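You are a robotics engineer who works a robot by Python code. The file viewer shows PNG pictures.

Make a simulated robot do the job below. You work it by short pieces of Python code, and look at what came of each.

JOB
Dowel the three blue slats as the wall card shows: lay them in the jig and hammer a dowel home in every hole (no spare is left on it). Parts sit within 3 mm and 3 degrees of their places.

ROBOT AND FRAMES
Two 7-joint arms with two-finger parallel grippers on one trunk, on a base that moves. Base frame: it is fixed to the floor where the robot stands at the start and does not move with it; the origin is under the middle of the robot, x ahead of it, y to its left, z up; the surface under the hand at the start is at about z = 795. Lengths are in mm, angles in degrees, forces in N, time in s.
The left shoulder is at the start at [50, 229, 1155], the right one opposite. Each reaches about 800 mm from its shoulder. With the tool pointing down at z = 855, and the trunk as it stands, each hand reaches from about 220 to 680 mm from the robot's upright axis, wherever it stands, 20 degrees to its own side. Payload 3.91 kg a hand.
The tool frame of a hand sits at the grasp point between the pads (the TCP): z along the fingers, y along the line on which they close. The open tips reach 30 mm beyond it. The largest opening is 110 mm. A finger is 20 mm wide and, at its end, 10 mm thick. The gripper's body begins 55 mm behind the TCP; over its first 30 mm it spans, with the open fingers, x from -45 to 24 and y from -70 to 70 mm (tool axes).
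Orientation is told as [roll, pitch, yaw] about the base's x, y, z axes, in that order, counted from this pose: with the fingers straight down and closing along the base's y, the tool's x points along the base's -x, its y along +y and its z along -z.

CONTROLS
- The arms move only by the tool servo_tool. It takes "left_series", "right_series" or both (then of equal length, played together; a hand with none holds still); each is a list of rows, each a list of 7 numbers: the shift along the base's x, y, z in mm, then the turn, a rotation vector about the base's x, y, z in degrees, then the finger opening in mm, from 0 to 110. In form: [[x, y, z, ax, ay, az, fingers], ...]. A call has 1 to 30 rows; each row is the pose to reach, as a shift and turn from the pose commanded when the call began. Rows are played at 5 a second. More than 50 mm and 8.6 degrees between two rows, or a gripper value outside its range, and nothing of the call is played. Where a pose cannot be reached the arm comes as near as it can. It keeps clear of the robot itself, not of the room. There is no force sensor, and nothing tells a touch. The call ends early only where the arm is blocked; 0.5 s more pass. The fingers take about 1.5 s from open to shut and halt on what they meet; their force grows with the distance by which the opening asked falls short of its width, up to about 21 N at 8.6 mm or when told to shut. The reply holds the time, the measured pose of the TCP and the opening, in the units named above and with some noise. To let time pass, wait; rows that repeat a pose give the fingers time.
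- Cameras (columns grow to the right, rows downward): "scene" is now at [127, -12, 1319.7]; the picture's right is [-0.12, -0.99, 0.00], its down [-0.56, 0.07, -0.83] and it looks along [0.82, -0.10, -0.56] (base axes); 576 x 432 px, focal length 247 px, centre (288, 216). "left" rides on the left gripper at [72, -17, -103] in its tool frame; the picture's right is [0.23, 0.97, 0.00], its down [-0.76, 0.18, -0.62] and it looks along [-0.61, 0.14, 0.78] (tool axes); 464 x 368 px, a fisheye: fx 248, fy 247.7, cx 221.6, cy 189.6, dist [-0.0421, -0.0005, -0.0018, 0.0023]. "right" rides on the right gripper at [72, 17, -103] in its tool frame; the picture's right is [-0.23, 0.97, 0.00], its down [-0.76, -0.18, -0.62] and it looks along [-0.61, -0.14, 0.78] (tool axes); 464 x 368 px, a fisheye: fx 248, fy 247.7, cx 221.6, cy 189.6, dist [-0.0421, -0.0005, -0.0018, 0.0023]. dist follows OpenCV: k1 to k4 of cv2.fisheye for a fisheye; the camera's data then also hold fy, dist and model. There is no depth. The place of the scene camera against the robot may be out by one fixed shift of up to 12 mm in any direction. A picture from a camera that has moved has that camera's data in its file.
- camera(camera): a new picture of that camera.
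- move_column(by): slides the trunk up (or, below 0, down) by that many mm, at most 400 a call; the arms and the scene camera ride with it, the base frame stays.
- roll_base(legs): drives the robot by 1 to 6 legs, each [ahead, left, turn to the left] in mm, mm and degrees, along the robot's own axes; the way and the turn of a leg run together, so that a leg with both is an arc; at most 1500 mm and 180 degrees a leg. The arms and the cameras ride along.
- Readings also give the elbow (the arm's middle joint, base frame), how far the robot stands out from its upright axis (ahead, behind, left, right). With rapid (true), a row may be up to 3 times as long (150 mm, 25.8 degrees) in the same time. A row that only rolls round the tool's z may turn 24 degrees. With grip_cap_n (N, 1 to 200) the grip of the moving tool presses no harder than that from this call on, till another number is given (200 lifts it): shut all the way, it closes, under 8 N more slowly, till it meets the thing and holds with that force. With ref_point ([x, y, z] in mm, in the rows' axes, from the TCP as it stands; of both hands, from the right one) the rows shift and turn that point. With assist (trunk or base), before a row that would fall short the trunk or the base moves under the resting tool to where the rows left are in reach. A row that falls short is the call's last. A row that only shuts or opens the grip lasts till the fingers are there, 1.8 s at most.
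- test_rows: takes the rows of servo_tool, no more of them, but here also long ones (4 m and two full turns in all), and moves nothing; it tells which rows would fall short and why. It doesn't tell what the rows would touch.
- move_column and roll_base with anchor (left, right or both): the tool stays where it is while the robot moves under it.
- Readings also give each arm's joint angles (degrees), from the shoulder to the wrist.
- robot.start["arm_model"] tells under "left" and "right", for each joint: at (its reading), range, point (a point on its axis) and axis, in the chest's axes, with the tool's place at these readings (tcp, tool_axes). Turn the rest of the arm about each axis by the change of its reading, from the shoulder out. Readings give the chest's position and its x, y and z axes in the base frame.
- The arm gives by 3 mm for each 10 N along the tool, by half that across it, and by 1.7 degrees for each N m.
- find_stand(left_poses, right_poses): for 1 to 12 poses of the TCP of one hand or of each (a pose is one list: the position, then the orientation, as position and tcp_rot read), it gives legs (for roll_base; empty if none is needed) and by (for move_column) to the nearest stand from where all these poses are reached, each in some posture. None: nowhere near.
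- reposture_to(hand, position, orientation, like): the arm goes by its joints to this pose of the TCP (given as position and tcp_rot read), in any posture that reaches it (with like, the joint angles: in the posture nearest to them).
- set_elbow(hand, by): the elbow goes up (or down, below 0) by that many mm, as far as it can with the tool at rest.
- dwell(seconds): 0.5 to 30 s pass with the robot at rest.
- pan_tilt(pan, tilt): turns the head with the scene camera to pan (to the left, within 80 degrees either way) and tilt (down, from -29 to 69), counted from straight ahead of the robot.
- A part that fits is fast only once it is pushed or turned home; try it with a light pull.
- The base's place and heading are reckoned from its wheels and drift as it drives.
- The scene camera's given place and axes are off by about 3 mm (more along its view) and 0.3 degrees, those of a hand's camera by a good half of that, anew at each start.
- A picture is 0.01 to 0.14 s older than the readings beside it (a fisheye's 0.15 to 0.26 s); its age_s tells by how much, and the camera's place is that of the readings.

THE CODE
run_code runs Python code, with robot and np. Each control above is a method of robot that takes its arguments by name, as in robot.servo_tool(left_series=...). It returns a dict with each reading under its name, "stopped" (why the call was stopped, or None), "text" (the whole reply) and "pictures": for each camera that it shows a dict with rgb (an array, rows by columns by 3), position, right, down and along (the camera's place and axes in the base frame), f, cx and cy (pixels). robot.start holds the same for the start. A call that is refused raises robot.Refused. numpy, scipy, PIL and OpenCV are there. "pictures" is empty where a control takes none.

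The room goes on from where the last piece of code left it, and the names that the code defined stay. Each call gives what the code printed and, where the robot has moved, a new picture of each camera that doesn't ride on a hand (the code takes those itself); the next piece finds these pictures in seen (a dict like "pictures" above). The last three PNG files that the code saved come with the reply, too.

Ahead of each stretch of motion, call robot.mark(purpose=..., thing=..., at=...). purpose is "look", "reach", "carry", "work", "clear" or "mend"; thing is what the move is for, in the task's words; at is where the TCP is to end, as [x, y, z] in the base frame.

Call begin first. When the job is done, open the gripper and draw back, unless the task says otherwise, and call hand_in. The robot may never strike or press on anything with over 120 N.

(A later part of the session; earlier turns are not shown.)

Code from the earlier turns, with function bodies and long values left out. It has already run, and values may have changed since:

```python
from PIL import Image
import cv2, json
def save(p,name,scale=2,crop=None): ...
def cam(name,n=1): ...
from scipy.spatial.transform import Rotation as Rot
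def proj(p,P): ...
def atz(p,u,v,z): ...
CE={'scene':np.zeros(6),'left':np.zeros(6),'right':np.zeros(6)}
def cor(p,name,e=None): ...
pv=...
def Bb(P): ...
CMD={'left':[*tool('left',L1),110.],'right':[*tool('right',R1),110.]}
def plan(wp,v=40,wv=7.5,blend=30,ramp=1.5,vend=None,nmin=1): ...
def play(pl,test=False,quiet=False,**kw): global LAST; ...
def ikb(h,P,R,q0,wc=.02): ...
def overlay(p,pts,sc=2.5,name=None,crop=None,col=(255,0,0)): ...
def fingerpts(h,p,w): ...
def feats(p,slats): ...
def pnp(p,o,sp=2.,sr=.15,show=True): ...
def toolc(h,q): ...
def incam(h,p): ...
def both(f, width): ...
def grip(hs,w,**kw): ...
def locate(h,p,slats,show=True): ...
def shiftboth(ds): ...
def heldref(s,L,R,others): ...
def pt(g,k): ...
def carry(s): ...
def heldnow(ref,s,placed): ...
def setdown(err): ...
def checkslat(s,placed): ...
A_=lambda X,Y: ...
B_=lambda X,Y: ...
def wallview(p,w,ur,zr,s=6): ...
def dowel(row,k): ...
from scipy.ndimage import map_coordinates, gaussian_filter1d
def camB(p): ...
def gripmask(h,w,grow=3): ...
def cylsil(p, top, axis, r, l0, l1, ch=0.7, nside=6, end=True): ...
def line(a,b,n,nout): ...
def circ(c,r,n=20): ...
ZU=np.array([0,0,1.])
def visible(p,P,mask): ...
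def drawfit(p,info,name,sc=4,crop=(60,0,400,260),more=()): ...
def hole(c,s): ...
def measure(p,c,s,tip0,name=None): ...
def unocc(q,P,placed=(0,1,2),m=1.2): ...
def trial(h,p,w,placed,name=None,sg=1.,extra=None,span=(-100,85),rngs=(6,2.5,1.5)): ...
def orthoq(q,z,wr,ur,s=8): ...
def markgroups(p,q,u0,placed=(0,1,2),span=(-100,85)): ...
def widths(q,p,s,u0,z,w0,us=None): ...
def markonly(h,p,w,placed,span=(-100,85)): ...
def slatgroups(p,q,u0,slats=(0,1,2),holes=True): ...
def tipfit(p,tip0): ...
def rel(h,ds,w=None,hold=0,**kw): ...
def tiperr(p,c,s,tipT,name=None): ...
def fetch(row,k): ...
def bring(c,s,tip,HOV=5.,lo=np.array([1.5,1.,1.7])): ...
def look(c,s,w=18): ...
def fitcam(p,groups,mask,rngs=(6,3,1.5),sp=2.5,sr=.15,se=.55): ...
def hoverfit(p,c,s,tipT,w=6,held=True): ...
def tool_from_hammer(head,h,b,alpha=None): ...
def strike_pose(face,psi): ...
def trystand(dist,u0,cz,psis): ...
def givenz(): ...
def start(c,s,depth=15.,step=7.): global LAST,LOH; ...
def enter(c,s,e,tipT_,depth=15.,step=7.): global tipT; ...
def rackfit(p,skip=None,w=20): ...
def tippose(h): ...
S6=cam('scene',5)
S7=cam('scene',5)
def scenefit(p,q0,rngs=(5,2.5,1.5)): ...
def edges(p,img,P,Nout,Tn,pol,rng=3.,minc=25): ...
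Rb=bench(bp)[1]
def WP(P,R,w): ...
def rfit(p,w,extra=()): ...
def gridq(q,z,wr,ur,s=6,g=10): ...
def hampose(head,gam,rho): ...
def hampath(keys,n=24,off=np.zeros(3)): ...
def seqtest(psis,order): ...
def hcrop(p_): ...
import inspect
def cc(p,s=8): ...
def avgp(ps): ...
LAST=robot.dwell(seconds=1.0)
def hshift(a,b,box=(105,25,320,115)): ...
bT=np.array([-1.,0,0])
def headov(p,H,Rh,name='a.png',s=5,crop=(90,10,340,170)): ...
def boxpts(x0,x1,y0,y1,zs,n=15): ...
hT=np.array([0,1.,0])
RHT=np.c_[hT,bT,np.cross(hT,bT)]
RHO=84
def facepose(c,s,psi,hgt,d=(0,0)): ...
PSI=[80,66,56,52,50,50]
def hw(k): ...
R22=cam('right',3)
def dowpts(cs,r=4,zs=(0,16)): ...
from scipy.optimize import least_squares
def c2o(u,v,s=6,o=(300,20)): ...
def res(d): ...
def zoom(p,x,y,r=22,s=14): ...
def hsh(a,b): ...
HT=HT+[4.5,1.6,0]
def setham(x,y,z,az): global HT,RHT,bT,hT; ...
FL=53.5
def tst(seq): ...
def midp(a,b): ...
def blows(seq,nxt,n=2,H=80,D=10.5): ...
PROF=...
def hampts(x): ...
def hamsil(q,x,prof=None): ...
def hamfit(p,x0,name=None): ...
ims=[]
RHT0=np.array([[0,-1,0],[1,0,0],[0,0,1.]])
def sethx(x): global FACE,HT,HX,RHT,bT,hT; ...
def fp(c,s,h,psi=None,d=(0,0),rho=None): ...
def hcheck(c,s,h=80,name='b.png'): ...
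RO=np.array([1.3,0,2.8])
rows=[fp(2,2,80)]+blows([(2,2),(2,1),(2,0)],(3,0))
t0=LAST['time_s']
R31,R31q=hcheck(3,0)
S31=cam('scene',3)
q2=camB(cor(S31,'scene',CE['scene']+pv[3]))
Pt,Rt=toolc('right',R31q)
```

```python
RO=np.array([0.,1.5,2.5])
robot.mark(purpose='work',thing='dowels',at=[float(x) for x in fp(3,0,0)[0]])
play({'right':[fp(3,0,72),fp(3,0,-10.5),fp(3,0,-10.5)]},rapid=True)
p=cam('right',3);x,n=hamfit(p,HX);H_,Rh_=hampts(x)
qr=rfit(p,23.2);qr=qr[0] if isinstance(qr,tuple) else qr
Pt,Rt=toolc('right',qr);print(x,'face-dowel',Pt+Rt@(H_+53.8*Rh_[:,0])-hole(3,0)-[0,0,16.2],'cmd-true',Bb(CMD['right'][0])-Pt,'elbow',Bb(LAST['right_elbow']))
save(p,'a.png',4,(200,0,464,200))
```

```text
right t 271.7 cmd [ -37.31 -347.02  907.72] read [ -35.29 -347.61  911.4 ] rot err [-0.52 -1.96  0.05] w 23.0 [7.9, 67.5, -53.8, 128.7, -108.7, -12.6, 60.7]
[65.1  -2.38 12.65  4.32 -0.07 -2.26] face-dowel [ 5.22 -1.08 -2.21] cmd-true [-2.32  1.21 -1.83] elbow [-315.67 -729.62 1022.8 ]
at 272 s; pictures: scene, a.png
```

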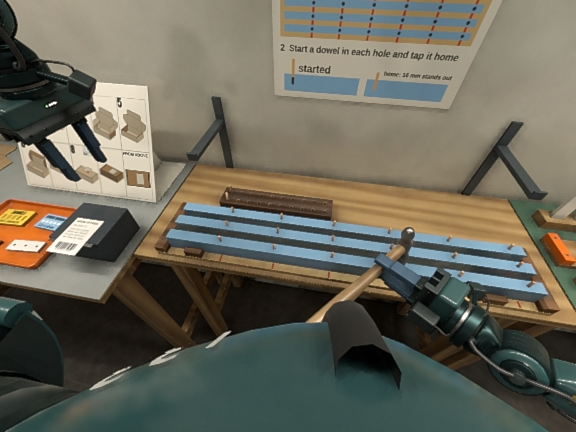

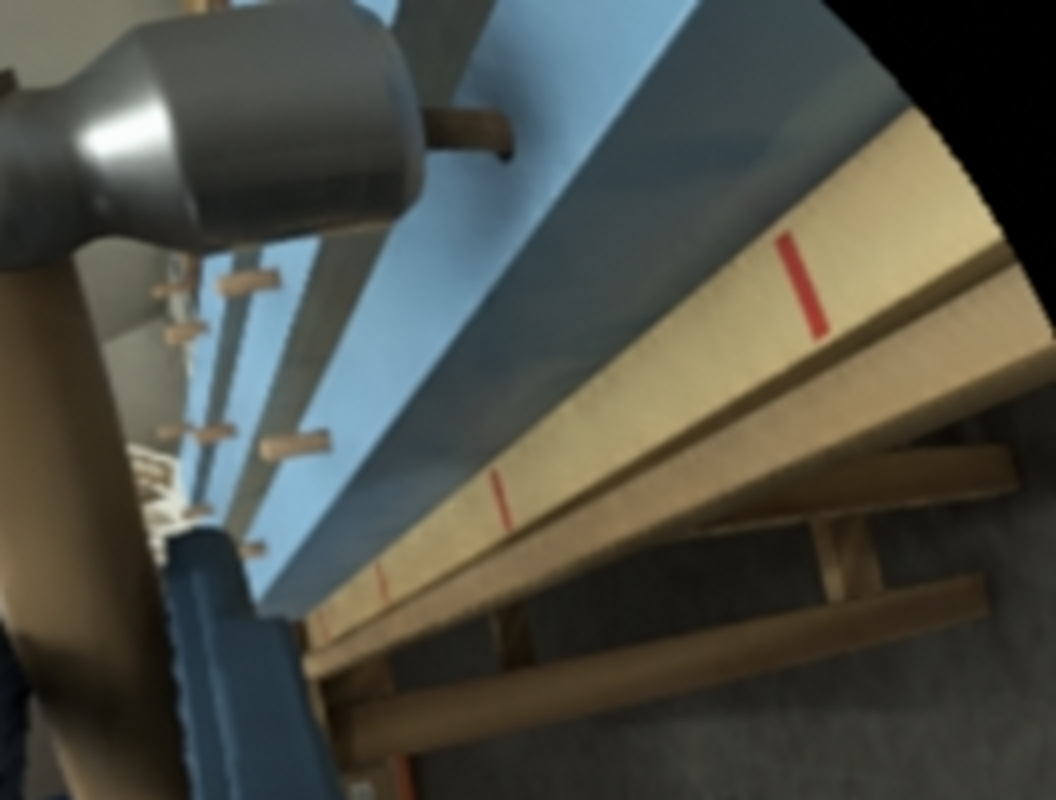

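```python
RO=np.array([-1,1.5,2.7])
rows=[fp(3,0,75)]+blows([(3,0),(3,1),(3,2)],(4,2),n=[1,2,2],H=75)
robot.mark(purpose='work',thing='dowels',at=[float(x) for x in fp(3,2,0)[0]])
t0=LAST['time_s'];play({'right':rows},rapid=True);print('dur',LAST['time_s']-t0,len(rows)*.2)
R32,R32q=hcheck(4,2,75)
q2=camB(cor(S31,'scene',CE['scene']+pv[3]))
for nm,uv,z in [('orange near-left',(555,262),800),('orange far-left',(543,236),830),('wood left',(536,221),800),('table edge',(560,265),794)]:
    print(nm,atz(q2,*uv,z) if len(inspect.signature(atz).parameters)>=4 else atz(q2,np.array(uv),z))
```

```text
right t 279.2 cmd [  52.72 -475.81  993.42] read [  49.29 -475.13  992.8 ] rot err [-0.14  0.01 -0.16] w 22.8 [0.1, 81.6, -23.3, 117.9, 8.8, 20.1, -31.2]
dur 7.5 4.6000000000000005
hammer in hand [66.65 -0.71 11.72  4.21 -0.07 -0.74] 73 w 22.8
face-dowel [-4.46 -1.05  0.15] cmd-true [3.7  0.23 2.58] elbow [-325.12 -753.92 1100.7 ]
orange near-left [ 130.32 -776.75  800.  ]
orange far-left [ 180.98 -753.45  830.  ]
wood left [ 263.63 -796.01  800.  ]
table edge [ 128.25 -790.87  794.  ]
at 279 s; pictures: scene, c.png, b.png
```

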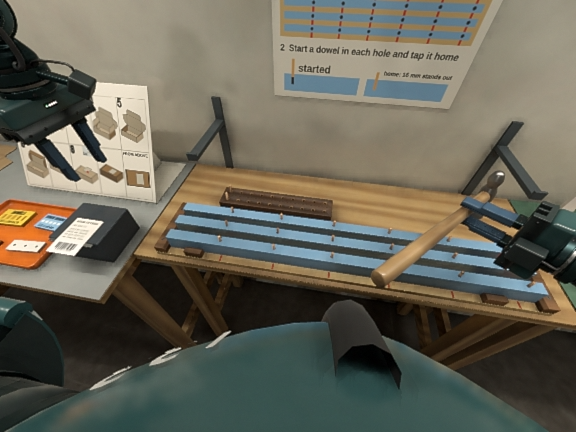

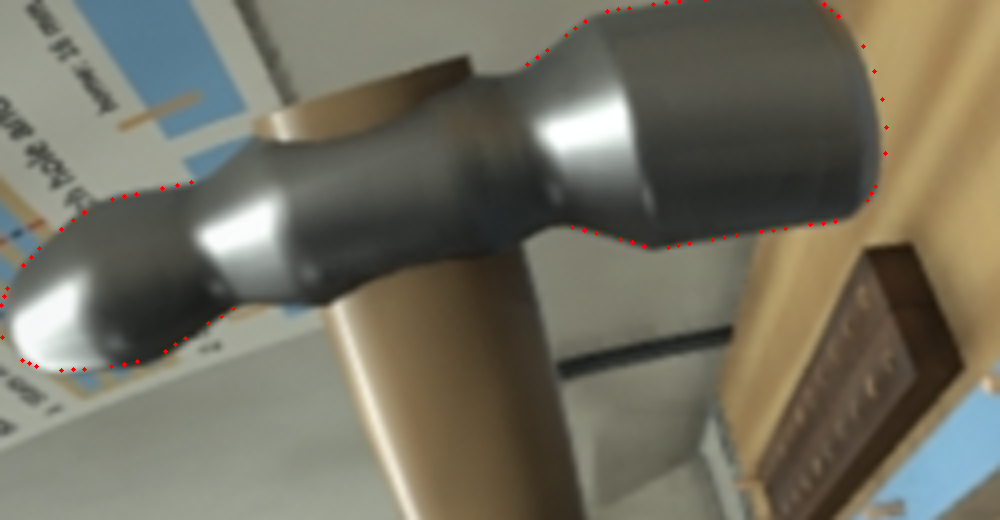

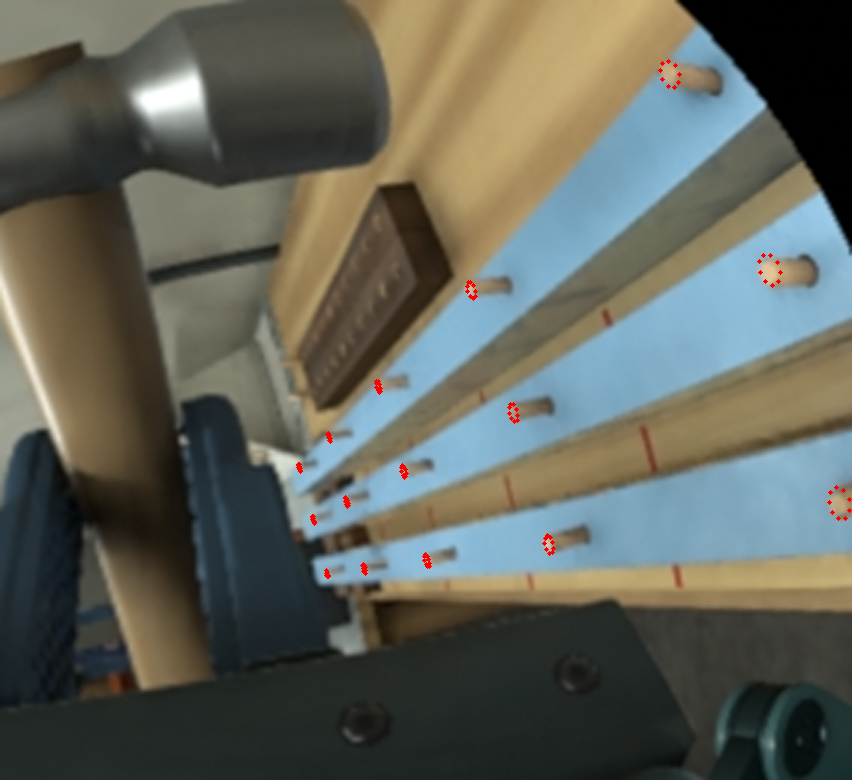

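```python
save(S6,'a.png',3,(250,100,576,432))
print(LAST['text'])
```

```text
time_s: 279.2
left_position: [503.7, 226.7, 1060.5]
left_tcp_rot: [-0.4, 0.3, 70.0]
left_width: 45.2
left_joint angles: [126.8, 79.1, -113.8, 104.7, -80.2, 99.8, -74.5]
left_elbow: [253.2, 383.2, 1195.1]
right_position: [429.6, -444.9, 992.8]
right_tcp_rot: [-83.9, 0.1, 129.9]
right_width: 22.8
right_joint angles: [0.1, 81.6, -23.3, 117.9, 8.8, 20.1, -31.2]
right_elbow: [12.7, -654.9, 1100.7]
right joints allow a turn about the tool's z of: [220.0, -210.0]
trunk travel left (down, up): [-375.0, 128.0]
robot x, y, heading: [42.0, -113.7, -10.4]
stands out: [469.0, 295.0, 591.0, 600.0]
chest position: [41.8, -117.6, 1155.5]
chest axes: [[0.9835, -0.1808, -0.0003], [0.1808, 0.9835, 0.0002], [0.0002, -0.0003, 1.0]]
head pan, tilt: [10.1, 48.1]
at 279 s; pictures: a.png
```

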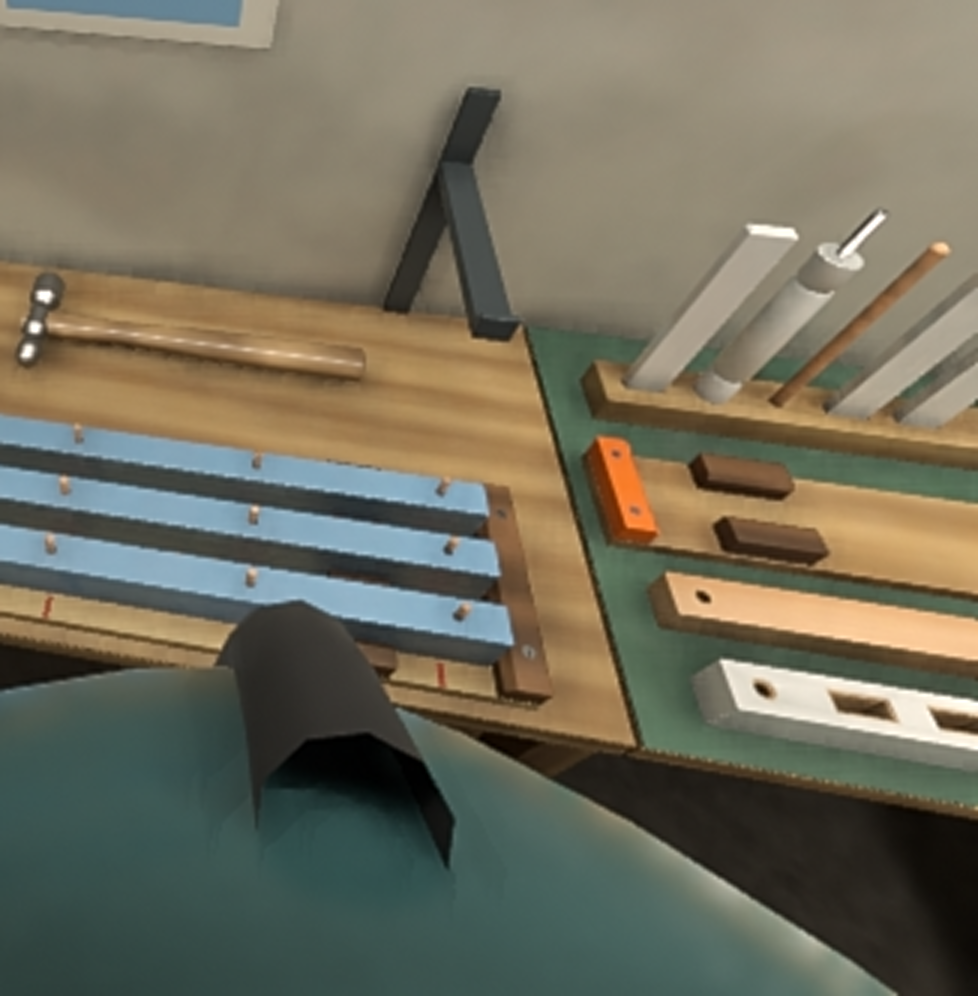

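```python
RO=np.array([1.,.8,2.7])
qn=np.array(LAST['right_joint angles'])
def bend(c,s,psi,q0):
    o=[];q=q0
    for h in(75,-10):
        P,R,_=fp(c,s,h,psi);q,e=ikb('right',P,R,q,wc=.3);o.append(q)
    Pb=Bb(P);Rr=Rb.T@R;bt=Pb+Rr@(HT+295*np.array([-np.cos(.08),0,np.sin(.08)]))
    print((c,s),psi,'top',np.round(o[0]),'dq',np.round(o[1]-o[0]),'butt rel',np.round(bt[:2]-[-385,-220]));return o[0]
for c,s,ps in [(4,2,(50,62,70)),(4,1,(50,62,70)),(4,0,(50,58,64)),(5,0,(50,60,68)),(5,1,(50,60,68)),(5,2,(50,60,68)),(3,2,(52,72,82)),(3,1,(52,72,80))]:
    for psi in ps: bend(c,s,psi,qn)
```

```text
(4, 2) 50 top [  4.  81. -26. 117.   6.  20. -28.] dq [ -1. -11.  -6. -10.  -6.   5.  -6.] butt rel [288. -81.]
(4, 2) 62 top [ 12.  79. -31. 108.  -8.  39. -16.] dq [ -2. -10.  -4. -10.  -4.   4.  -8.] butt rel [ 249. -129.]
(4, 2) 70 top [ 18.  76. -34. 101. -14.  51. -11.] dq [ -3.  -9.  -4. -10.  -4.   3.  -8.] butt rel [ 229. -165.]
(4, 1) 50 top [  4.  94. -37. 125.  43.  27. -64.] dq [  0. -14.  -7. -10. -12.   2.  -0.] butt rel [243. -81.]
(4, 1) 62 top [ -1.  92. -29. 116.  16.  39. -39.] dq [  3. -14.  -8. -10. -13.   2.   0.] butt rel [ 204. -129.]
(4, 1) 70 top [ -0.  88. -25. 110.   1.  49. -25.] dq [  3. -13.  -7. -10. -11.   3.  -2.] butt rel [ 184. -165.]
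(4, 0) 50 top [ 11. 102. -53. 131.  53.  34. -77.] dq [ -4. -14.  -4. -11.  -8.   1.  -3.] butt rel [198. -82.]
(4, 0) 58 top [  9. 102. -49. 126.  36.  40. -61.] dq [ -3. -14.  -4. -10.  -9.   0.  -3.] butt rel [ 171. -113.]
(4, 0) 64 top [  6. 102. -45. 121.  27.  46. -52.] dq [ -2. -15.  -4. -10. -10.  -0.  -1.] butt rel [ 154. -138.]
(5, 0) 50 top [ 13. 109. -61. 111.  39.  57. -57.] dq [ -3. -14.  -2. -10.  -4.  -0.  -5.] butt rel [ 198. -211.]
(5, 0) 60 top [  8. 107. -54. 102.  28.  67. -49.] dq [ -2. -14.  -1. -10.  -7.  -1.  -3.] butt rel [ 165. -250.]
(5, 0) 68 top [  4. 103. -47.  95.  19.  75. -43.] dq [ -0. -15.  -1. -10. -10.  -1.  -1.] butt rel [ 144. -286.]
(5, 1) 50 top [  8. 103. -48. 105.  34.  52. -50.] dq [ -2. -14.  -2. -10.  -8.   0.  -3.] butt rel [ 243. -210.]
(5, 1) 60 top [  2.  99. -39.  96.  21.  63. -39.] dq [  1. -15.  -2. -10. -11.   0.  -0.] butt rel [ 210. -250.]
(5, 1) 68 top [ -2.  94. -29.  89.   9.  72. -30.] dq [  6. -15.  -4. -10. -13.   2.   0.] butt rel [ 189. -285.]
(5, 2) 50 top [  0.  94. -30.  98.  21.  47. -36.] dq [  4. -14.  -5. -10. -12.   2.  -0.] butt rel [ 288. -210.]
(5, 2) 60 top [-41. 101.   5.  89.  24.  63. -38.] dq [-25.  18.  -4.  -6.  28.  12. -24.] butt rel [ 255. -250.]
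(5, 2) 68 top [-52. 109.   8.  80.  28.  77. -41.] dq [-14.  11.  -8.  -2.  18.   3. -18.] butt rel [ 234. -285.]
(3, 2) 52 top [ 35.  66. -58. 125.  10.  -3. -37.] dq [-15.  -8.   6. -10.  -5.   8.  -8.] butt rel [281.  43.]
(3, 2) 72 top [ 36.  66. -53. 113. -26.  31.  -0.] dq [-10.  -7.   1. -10.   1.   4. -13.] butt rel [225. -44.]
(3, 2) 82 top [ 37.  63. -50. 105. -28.  48.   1.] dq [ -7.  -6.  -1. -10.  -0.   3. -12.] butt rel [209. -93.]
(3, 1) 52 top [ 19.  68. -45. 134.   7.  -5. -39.] dq [-12.  -9.   2. -11.  -6.   9.  -8.] butt rel [236.  43.]
(3, 1) 72 top [ 26.  72. -48. 122. -22.  28.  -6.] dq [ -9.  -8.  -0. -10.  -0.   4. -13.] butt rel [180. -44.]
(3, 1) 80 top [ 27.  70. -46. 116. -25.  41.  -3.] dq [ -7.  -7.  -2. -10.  -1.   3. -12.] butt rel [167. -83.]
at 279 s; pictures: none, as the robot has not moved
```

```python
PSI=[80,66,56,52,53,50]
rows=[fp(4,2,80)]+blows([(4,2),(4,1),(4,0)],(5,0))
robot.mark(purpose='work',thing='dowels',at=[float(x) for x in fp(4,0,0)[0]])
t0=LAST['time_s'];play({'right':rows},rapid=True);print('dur',LAST['time_s']-t0,len(rows)*.2)
R33,R33q=hcheck(5,0,80)
```

```text
right t 285.0 cmd [ -35.37 -603.92  998.12] read [ -39.22 -602.71  998.7 ] rot err [-0.06  0.08 -0.06] w 22.7 [-4.7, 115.0, -50.6, 111.7, 48.4, 63.6, -64.7]
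dur 5.800000000000011 5.2
hammer in hand [67.64  0.65  8.53  8.96 -0.05  0.2 ] 70 w 22.7
face-dowel [-0.87  0.8  -0.11] cmd-true [2.74 0.78 1.71] elbow [-321.56 -733.7  1269.3 ]
at 285 s; pictures: scene, c.png, b.png
```

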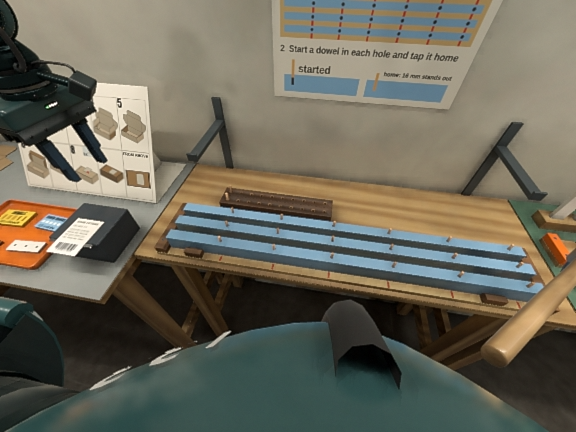

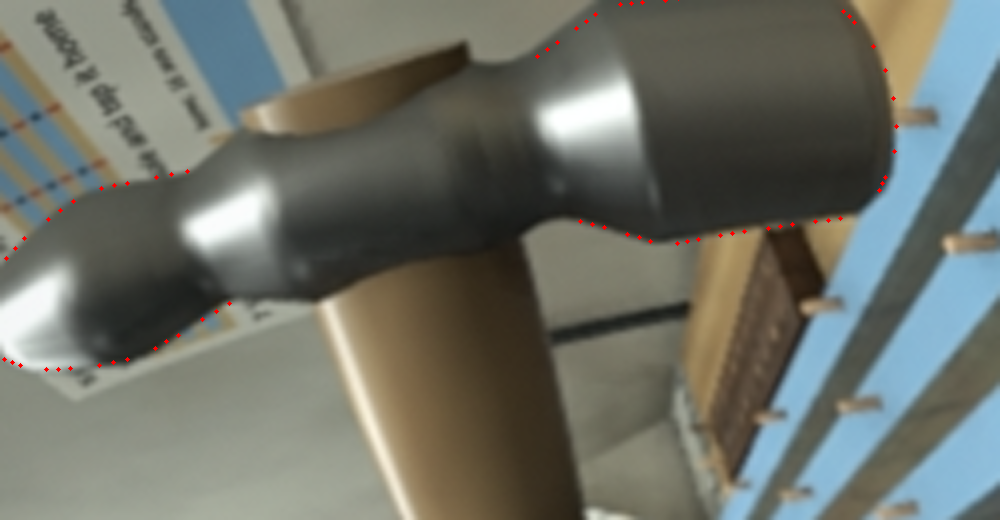

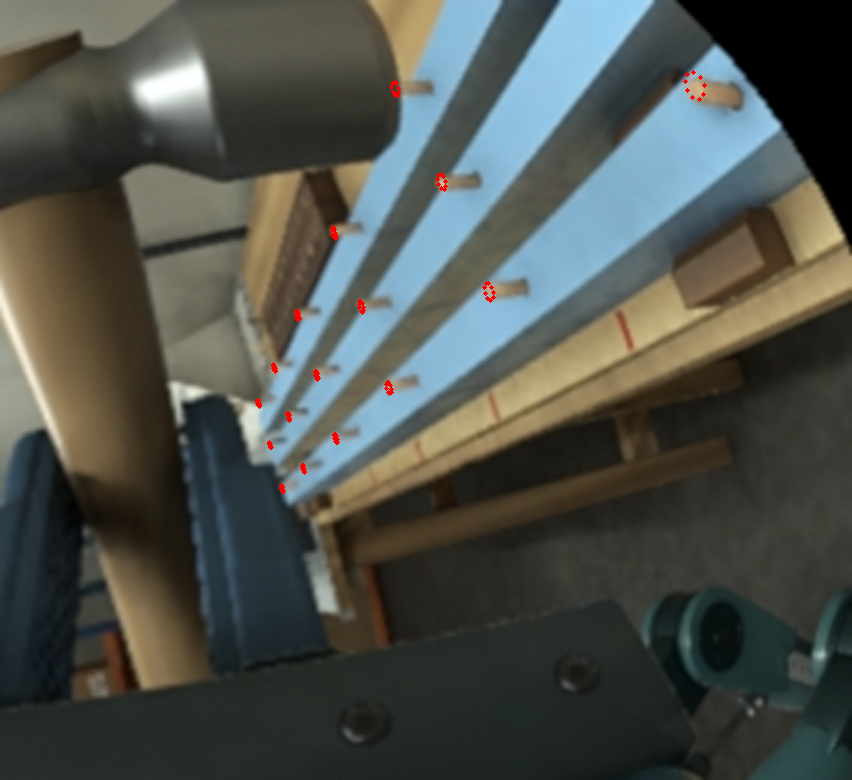

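```python
RO=np.array([2.,.8,2.4])
rows=[fp(5,0,80)]+blows([(5,0),(5,1),(5,2)],None)+[fp(5,2,70),fp(5,2,70)]
robot.mark(purpose='work',thing='dowels',at=[float(x) for x in fp(5,2,0)[0]])
t0=LAST['time_s'];play({'right':rows},rapid=True);print('dur',LAST['time_s']-t0,len(rows)*.2)
R34,R34q=hcheck(5,2,70)
S34=cam('scene',3);save(S34,'a.png',4,(400,130,576,350))
```

```text
right t 292.2 cmd [  54.53 -604.38  988.8 ] read [  52.66 -602.76  987.7 ] rot err [-0.04  0.36 -0.26] w 22.2 [-39.2, 83.0, 17.8, 98.3, 3.0, 44.6, -22.5]
dur 7.199999999999989 5.0
hammer in hand [68.7   4.46  7.06 16.94 -0.04  2.5 ] 63 w 22.2
face-dowel [ 3.26  5.11 -4.28] cmd-true [1.05 0.51 3.4 ] elbow [-348.3  -754.32 1118.  ]
at 292 s; pictures: scene, c.png, b.png, a.png
```

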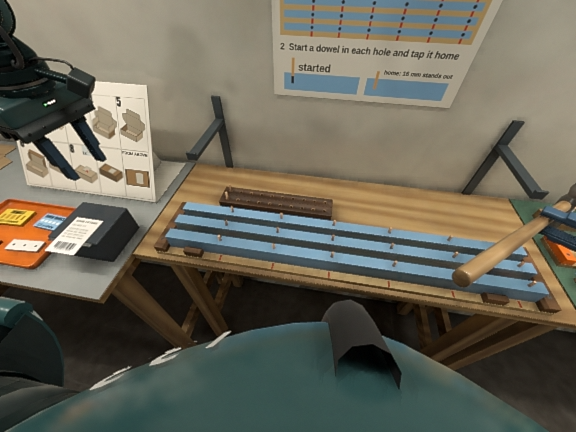

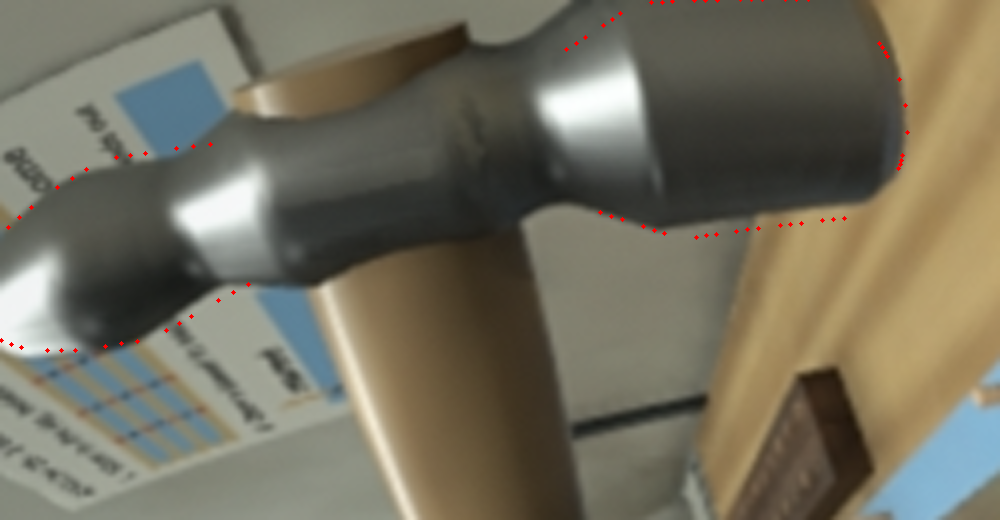

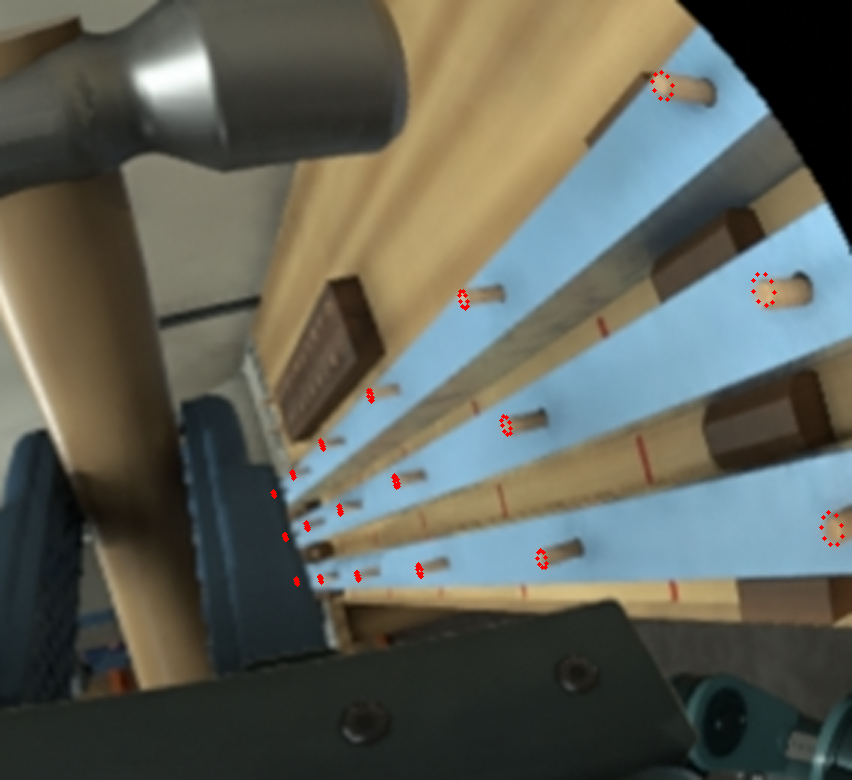

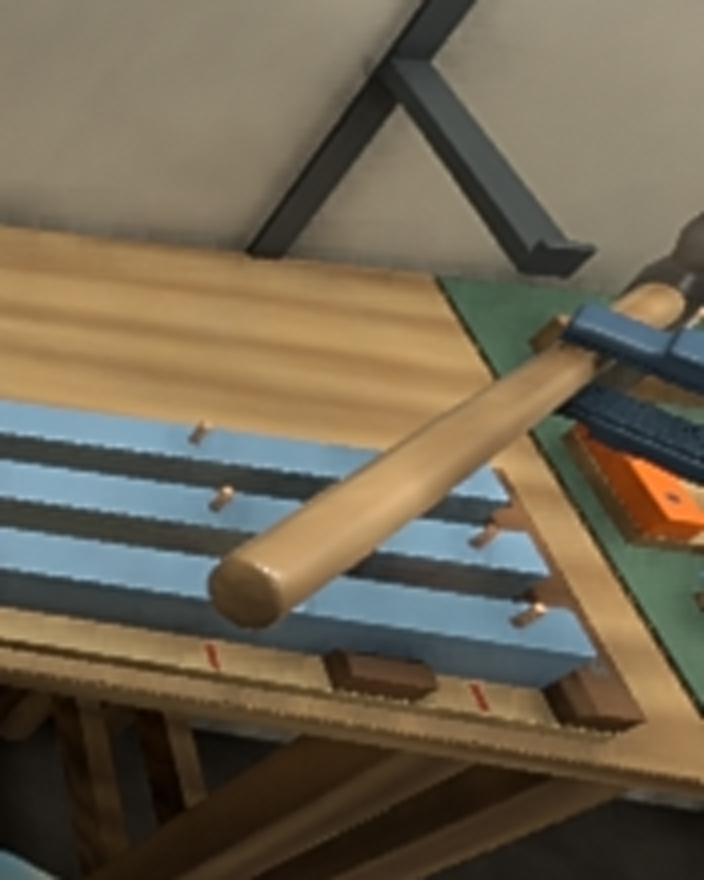

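```python
ims=[None]
best=[]
for x0 in ([70,-.5,7,9,0,0],[70,0,5,5,0,0],[71,-1,8,13,0,-1]):
    x,n=hamfit(R34,np.array(x0,float),ims);print(x,n)
def hamdraw(p,x,s=4,crop=(70,0,350,240)):
    q=incam('right',p);P,N=hamsil(q,x);H,Rh=hampts(x);o=cv2.resize(p['rgb'][crop[1]:crop[3],crop[0]:crop[2]],None,fx=s,fy=s,interpolation=cv2.INTER_CUBIC).copy()
    for a in proj(q,H+P@Rh.T): cv2.circle(o,(int((a[0]-crop[0]+.5)*s),int((a[1]-crop[1]+.5)*s)),2,(255,0,0),-1)
    return o
x,n=hamfit(R34,np.array([70,-.5,7,9,0,0.]))
Image.fromarray(np.hstack([hamdraw(R22,hamfit(R22,np.array([51.6,-.9,17.3,0,0,0]))[0],3),hamdraw(R34,x,3)])).save('a.png')
# butt from the scene picture
q2=camB(cor(S34,'scene',CE['scene']+pv[3]));Pt,Rt=toolc('right',R34q)
ub=np.array([400+(246+.5)/4-.5,130+(588+.5)/4-.5])
def rb_(y):
    b=np.array([-np.cos(y[0])*np.cos(y[1]),np.sin(y[1]),np.sin(y[0])*np.cos(y[1])]);return proj(q2,Pt+Rt@(x[:3]+295*b))-ub
f=least_squares(rb_,[0.1,0]);print('pivot, droop',np.degrees(f.x),f.fun,'handle at pads z',x[2]+x[0]*np.tan(f.x[0]))
```

```text
[70.09  0.22  5.7   5.58 -0.01  0.11] 61
[70.11  0.17  5.6   5.39 -0.01  0.08] 61
[70.08  0.27  5.88  6.   -0.    0.14] 61
pivot, droop [10.82 -1.69] [0. 0.] handle at pads z 19.088245901268607
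at 292 s; pictures: a.png
```

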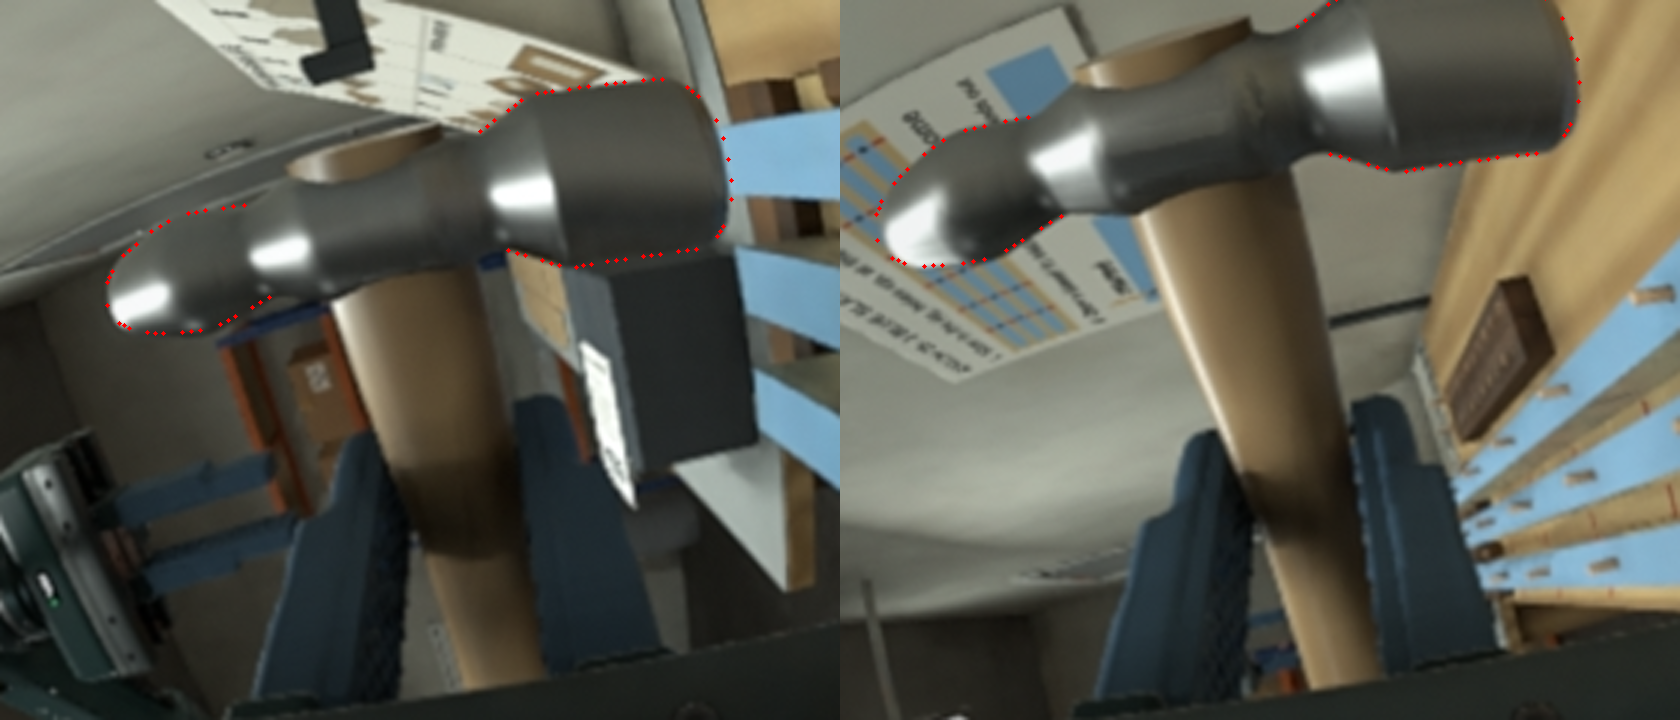

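```python
pvt=np.radians(10.8);rl=np.radians(5.6)
HT=np.array([70.1,.2,5.7]);bT=np.array([-np.cos(pvt),0,np.sin(pvt)]);n_=np.array([np.sin(pvt),0,np.cos(pvt)]);hT=np.array([0,1.,0])*np.cos(rl)+n_*np.sin(rl);RHT=np.c_[hT,bT,np.cross(hT,bT)]
# original place from the old scene picture
q7=camB(cor(S7,'scene',CE['scene']+pv[3]))
Image.fromarray(overlay(q7,[[262,-310-t,808] for t in range(0,300,20)],sc=8,crop=(335,170,480,240))).save('a.png')
RO=np.array([1.,0,2.5])
Pn=Bb(CMD['right'][0])-RO;Rn=Rb.T@CMD['right'][1];hn=Pn+Rn@HT;bn=Rn@bT;g0=np.degrees(np.arctan2(bn[1],bn[0]))-360;hh=Rn@hT
r0=np.degrees(np.arctan2(-hh[2],hh@np.cross(ZU,bn)));print(hn,g0,r0,'tilt',np.degrees(np.arcsin(bn[2])))
keys=[[*hn,g0,r0],[115,-520,995,-212,84],[140,-390,1000,-185,62],[190,-315,985,-150,28],[228,-298,940,-112,4],[248,-303,895,-92,0]]
path=hampath(keys,n=24)
plr=plan({'right':[hw(k) for k in path]},v=33,wv=6,blend=8,ramp=2.5);print(len(plr['right']))
for P,R,w in plr['right']:
    Pb=Bb(P)-RO;Rr=Rb.T@R;H=Pb+Rr@HT
    print(np.round(Pb),'butt',np.round(H+295*Rr@bT),'face',np.round(H+FL*Rr@hT),'wrist',np.round(Pb-200*Rr[:,2]),'torque',round(-Rr[2,2],2))
t_={'right':plr['right'][::2]+[plr['right'][-1],hw([250,-307,850,-90,0]),hw([250,-307,809,-90,0])]}
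play(t_,test=True)
```

```text
[ 110.86 -645.11  985.5 ] -230.74221685979646 89.70552153242666 tilt -1.1223059155545838
31
[  53. -598.  987.] butt [ -80. -413.  981.] face [ 111. -639.  933.] wrist [ -72. -753. 1009.] torque 0.11
[  51. -579.  990.] butt [ -91. -401.  986.] face [ 111. -616.  935.] wrist [ -65. -740. 1013.] torque 0.12
[  49. -548.  994.] butt [-109. -384.  991.] face [ 111. -580.  938.] wrist [ -51. -719. 1021.] torque 0.14
[  48. -518.  997.] butt [-126. -370.  994.] face [ 111. -546.  940.] wrist [ -34. -697. 1031.] torque 0.17
[  48. -492. 1000.] butt [-139. -362.  995.] face [ 113. -516.  942.] wrist [ -16. -677. 1042.] torque 0.21
[  50. -470. 1002.] butt [-148. -357.  997.] face [ 115. -491.  944.] wrist [   3. -657. 1055.] torque 0.27
[  53. -450. 1004.] butt [-153. -354.  998.] face [ 119. -469.  946.] wrist [  23. -637. 1069.] torque 0.33
[  58. -432. 1006.] butt [-156. -353.  999.] face [ 123. -450.  948.] wrist [  44. -616. 1084.] torque 0.39
[  63. -417. 1008.] butt [-156. -355.  999.] face [ 128. -434.  950.] wrist [  64. -596. 1099.] torque 0.45
[  68. -405. 1010.] butt [-155. -360. 1000.] face [ 134. -421.  952.] wrist [  84. -577. 1112.] torque 0.51
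[  74. -396. 1011.] butt [-152. -369. 1000.] face [ 141. -411.  953.] wrist [ 103. -557. 1125.] torque 0.57
[  81. -387. 1011.] butt [-147. -378.  999.] face [ 149. -401.  955.] wrist [ 121. -538. 1137.] torque 0.63
[  88. -380. 1011.] butt [-140. -388.  998.] face [ 157. -393.  956.] wrist [ 139. -517. 1147.] torque 0.68
[  95. -373. 1011.] butt [-131. -398.  997.] face [ 166. -385.  957.] wrist [ 154. -496. 1157.] torque 0.73
[ 104. -367. 1010.] butt [-120. -410.  994.] face [ 176. -377.  958.] wrist [ 168. -474. 1165.] torque 0.78
[ 112. -362. 1008.] butt [-108. -422.  992.] face [ 186. -371.  959.] wrist [ 181. -453. 1172.] torque 0.82
[ 120. -358. 1006.] butt [ -94. -435.  990.] face [ 196. -365.  959.] wrist [ 191. -433. 1178.] torque 0.86
[ 129. -356. 1004.] butt [ -78. -451.  987.] face [ 206. -359.  960.] wrist [ 199. -414. 1182.] torque 0.89
[ 137. -355. 1002.] butt [ -61. -467.  984.] face [ 216. -355.  960.] wrist [ 206. -397. 1184.] torque 0.91
[ 145. -355.  998.] butt [ -42. -484.  980.] face [ 226. -350.  959.] wrist [ 210. -381. 1186.] torque 0.94
[ 153. -355.  994.] butt [ -22. -500.  976.] face [ 234. -346.  958.] wrist [ 213. -367. 1185.] torque 0.95
[ 161. -355.  990.] butt [  -1. -515.  971.] face [ 243. -341.  956.] wrist [ 213. -354. 1183.] torque 0.97
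[ 169. -356.  984.] butt [  23. -529.  965.] face [ 251. -335.  953.] wrist [ 212. -343. 1179.] torque 0.97
[ 178. -357.  977.] butt [  48. -543.  958.] face [ 259. -330.  950.] wrist [ 211. -334. 1173.] torque 0.98
[ 188. -358.  970.] butt [  76. -556.  951.] face [ 267. -325.  945.] wrist [ 210. -327. 1166.] torque 0.98
[ 198. -360.  961.] butt [ 107. -568.  943.] face [ 275. -320.  938.] wrist [ 210. -324. 1158.] torque 0.98
[ 210. -362.  951.] butt [ 140. -579.  933.] face [ 283. -315.  930.] wrist [ 213. -324. 1148.] torque 0.98
[ 222. -365.  939.] butt [ 175. -588.  920.] face [ 290. -311.  919.] wrist [ 216. -326. 1135.] torque 0.98
[ 234. -368.  925.] butt [ 209. -594.  907.] face [ 296. -307.  906.] wrist [ 221. -329. 1121.] torque 0.98
[ 241. -370.  917.] butt [ 230. -597.  898.] face [ 300. -305.  898.] wrist [ 225. -332. 1112.] torque 0.98
[ 244. -371.  914.] butt [ 238. -598.  895.] face [ 301. -305.  895.] wrist [ 226. -333. 1109.] torque 0.98
every row is in reach
at 292 s; pictures: scene, a.png
```

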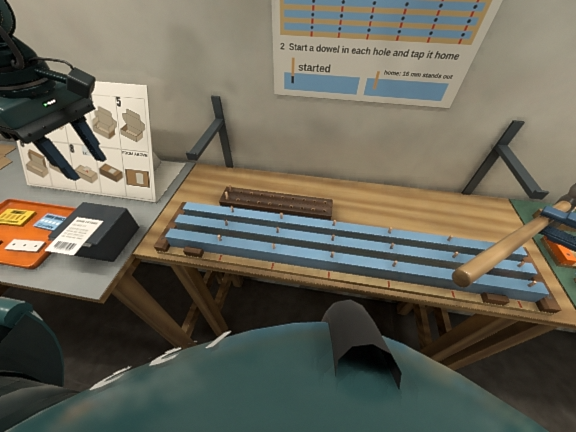

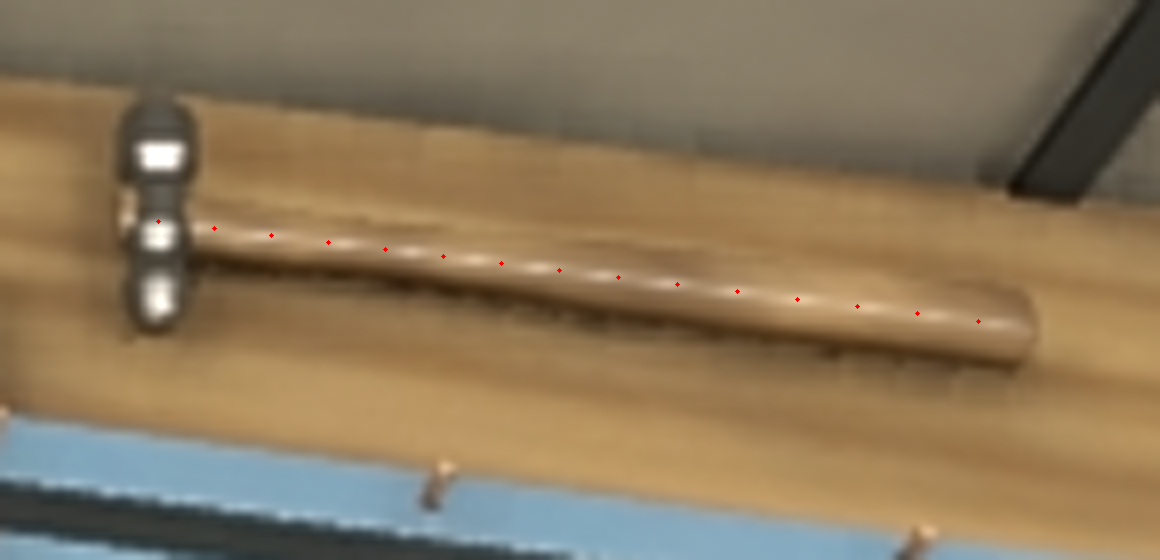

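```python
keys=[[*hn,g0,r0],[118,-520,995,-212,85],[148,-390,1000,-185,64],[205,-312,980,-148,28],[236,-300,945,-116,6]]
plr=plan({'right':[hw(k) for k in hampath(keys,n=24)]},v=33,wv=6,blend=8,ramp=2.5);print(len(plr['right']))
robot.mark(purpose='carry',thing='hammer',at=[float(x) for x in hw([252,-307,809,-90,0])[0]])
play(plr)
R35=cam('right',2);save(R35,'a.png',2.5)
S35=cam('scene',2);save(S35,'b.png',4,(290,90,540,290))
```

```text
27
right t 298.4 cmd [ 207.22 -360.9   966.24] read [ 206.04 -360.96  965.1 ] rot err [-0.34 -0.13  0.12] w 22.7 [88.8, 10.2, -87.6, 46.2, -97.6, 100.4, -29.0]
at 298 s; pictures: scene, a.png, b.png
```

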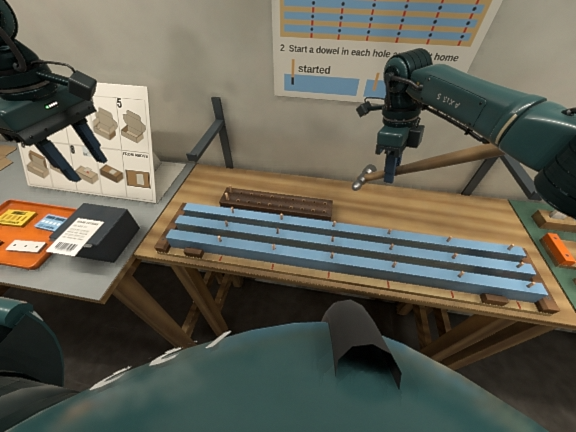

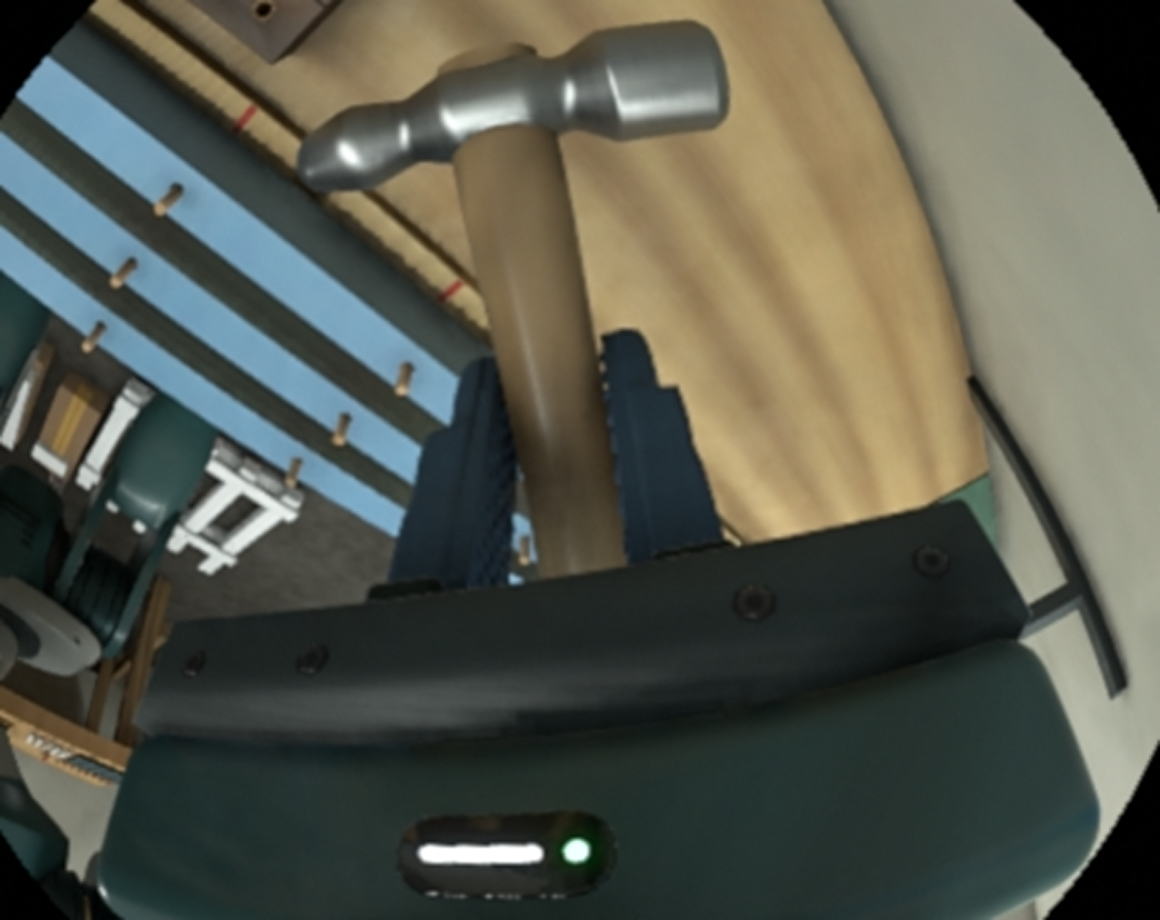

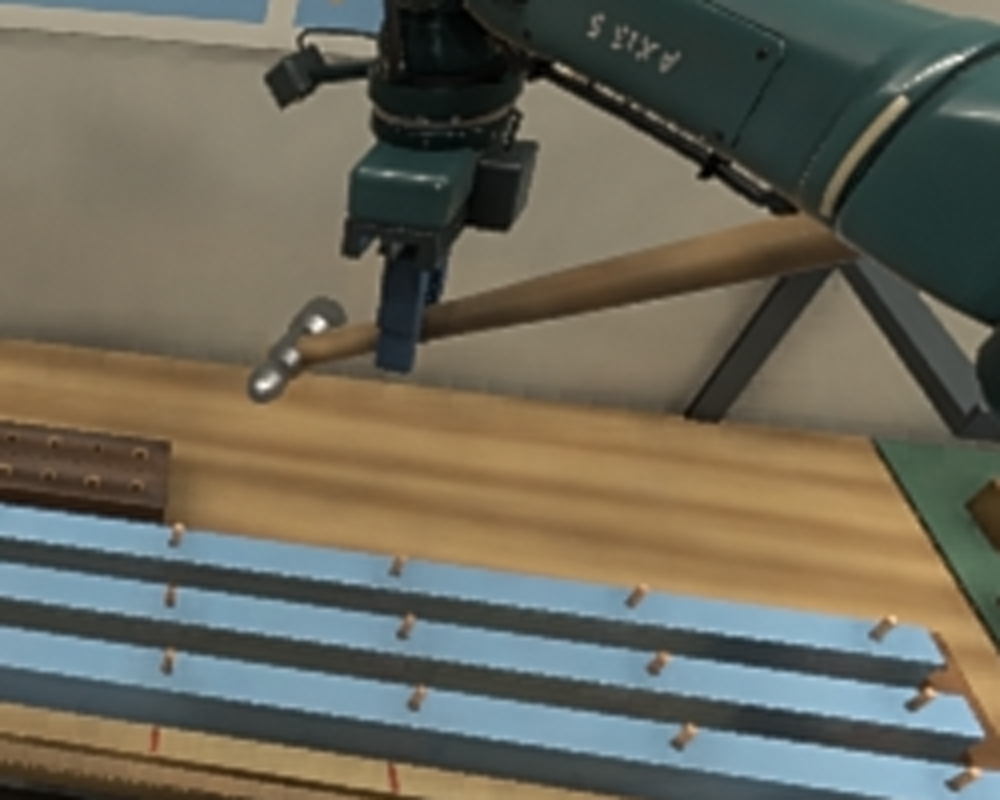

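```python
def hamfit2(p,x0):
    return hamfit(p,np.array(x0,float))
for x0 in ([62,0,46,5,-25,0],[64,0,42,5,-22,0],[60,0,50,5,-30,0]): print(hamfit2(R35,x0))
x,n=hamfit2(R35,[62,0,46,5,-25,0]);Image.fromarray(hamdraw(R35,x,4)).save('a.png')
R35q=rfit(R35,22.7);R35q=R35q[0] if isinstance(R35q,tuple) else R35q
Pt,Rt=toolc('right',R35q);print(Pt,Bb(CMD['right'][0])-Pt)
q2=camB(cor(S35,'scene',CE['scene']+pv[3]))
ub=np.array([290+(760+.5)/4-.5,90+(250+.5)/4-.5])
def rb_(y):
    b=np.array([-np.cos(y[0]),0,np.sin(y[0])]);return proj(q2,Pt+Rt@(x[:3]+y[1]*b))-ub
f=least_squares(rb_,[-.4,240]);print('pivot',np.degrees(f.x[0]),f.x[1],f.fun,'handle at pads z',x[2]+x[0]*np.tan(f.x[0]),'lever',x[0]/np.cos(f.x[0]))
```

```text
(array([ 65.24,   0.65,  46.89,   7.73, -25.01,  -0.5 ]), 84)
(array([ 65.24,   0.7 ,  46.86,   7.82, -22.01,  -0.31]), 83)
(array([ 65.08,   0.19,  50.67,   2.3 , -30.01,   0.4 ]), 78)
[ 205.99 -359.32  965.71] [ 1.24 -1.58  0.52]
pivot -27.076398278669917 237.8045138330955 [-0. -0.] handle at pads z 13.536326382964006 lever 73.27071165389336
at 298 s; pictures: a.png
```

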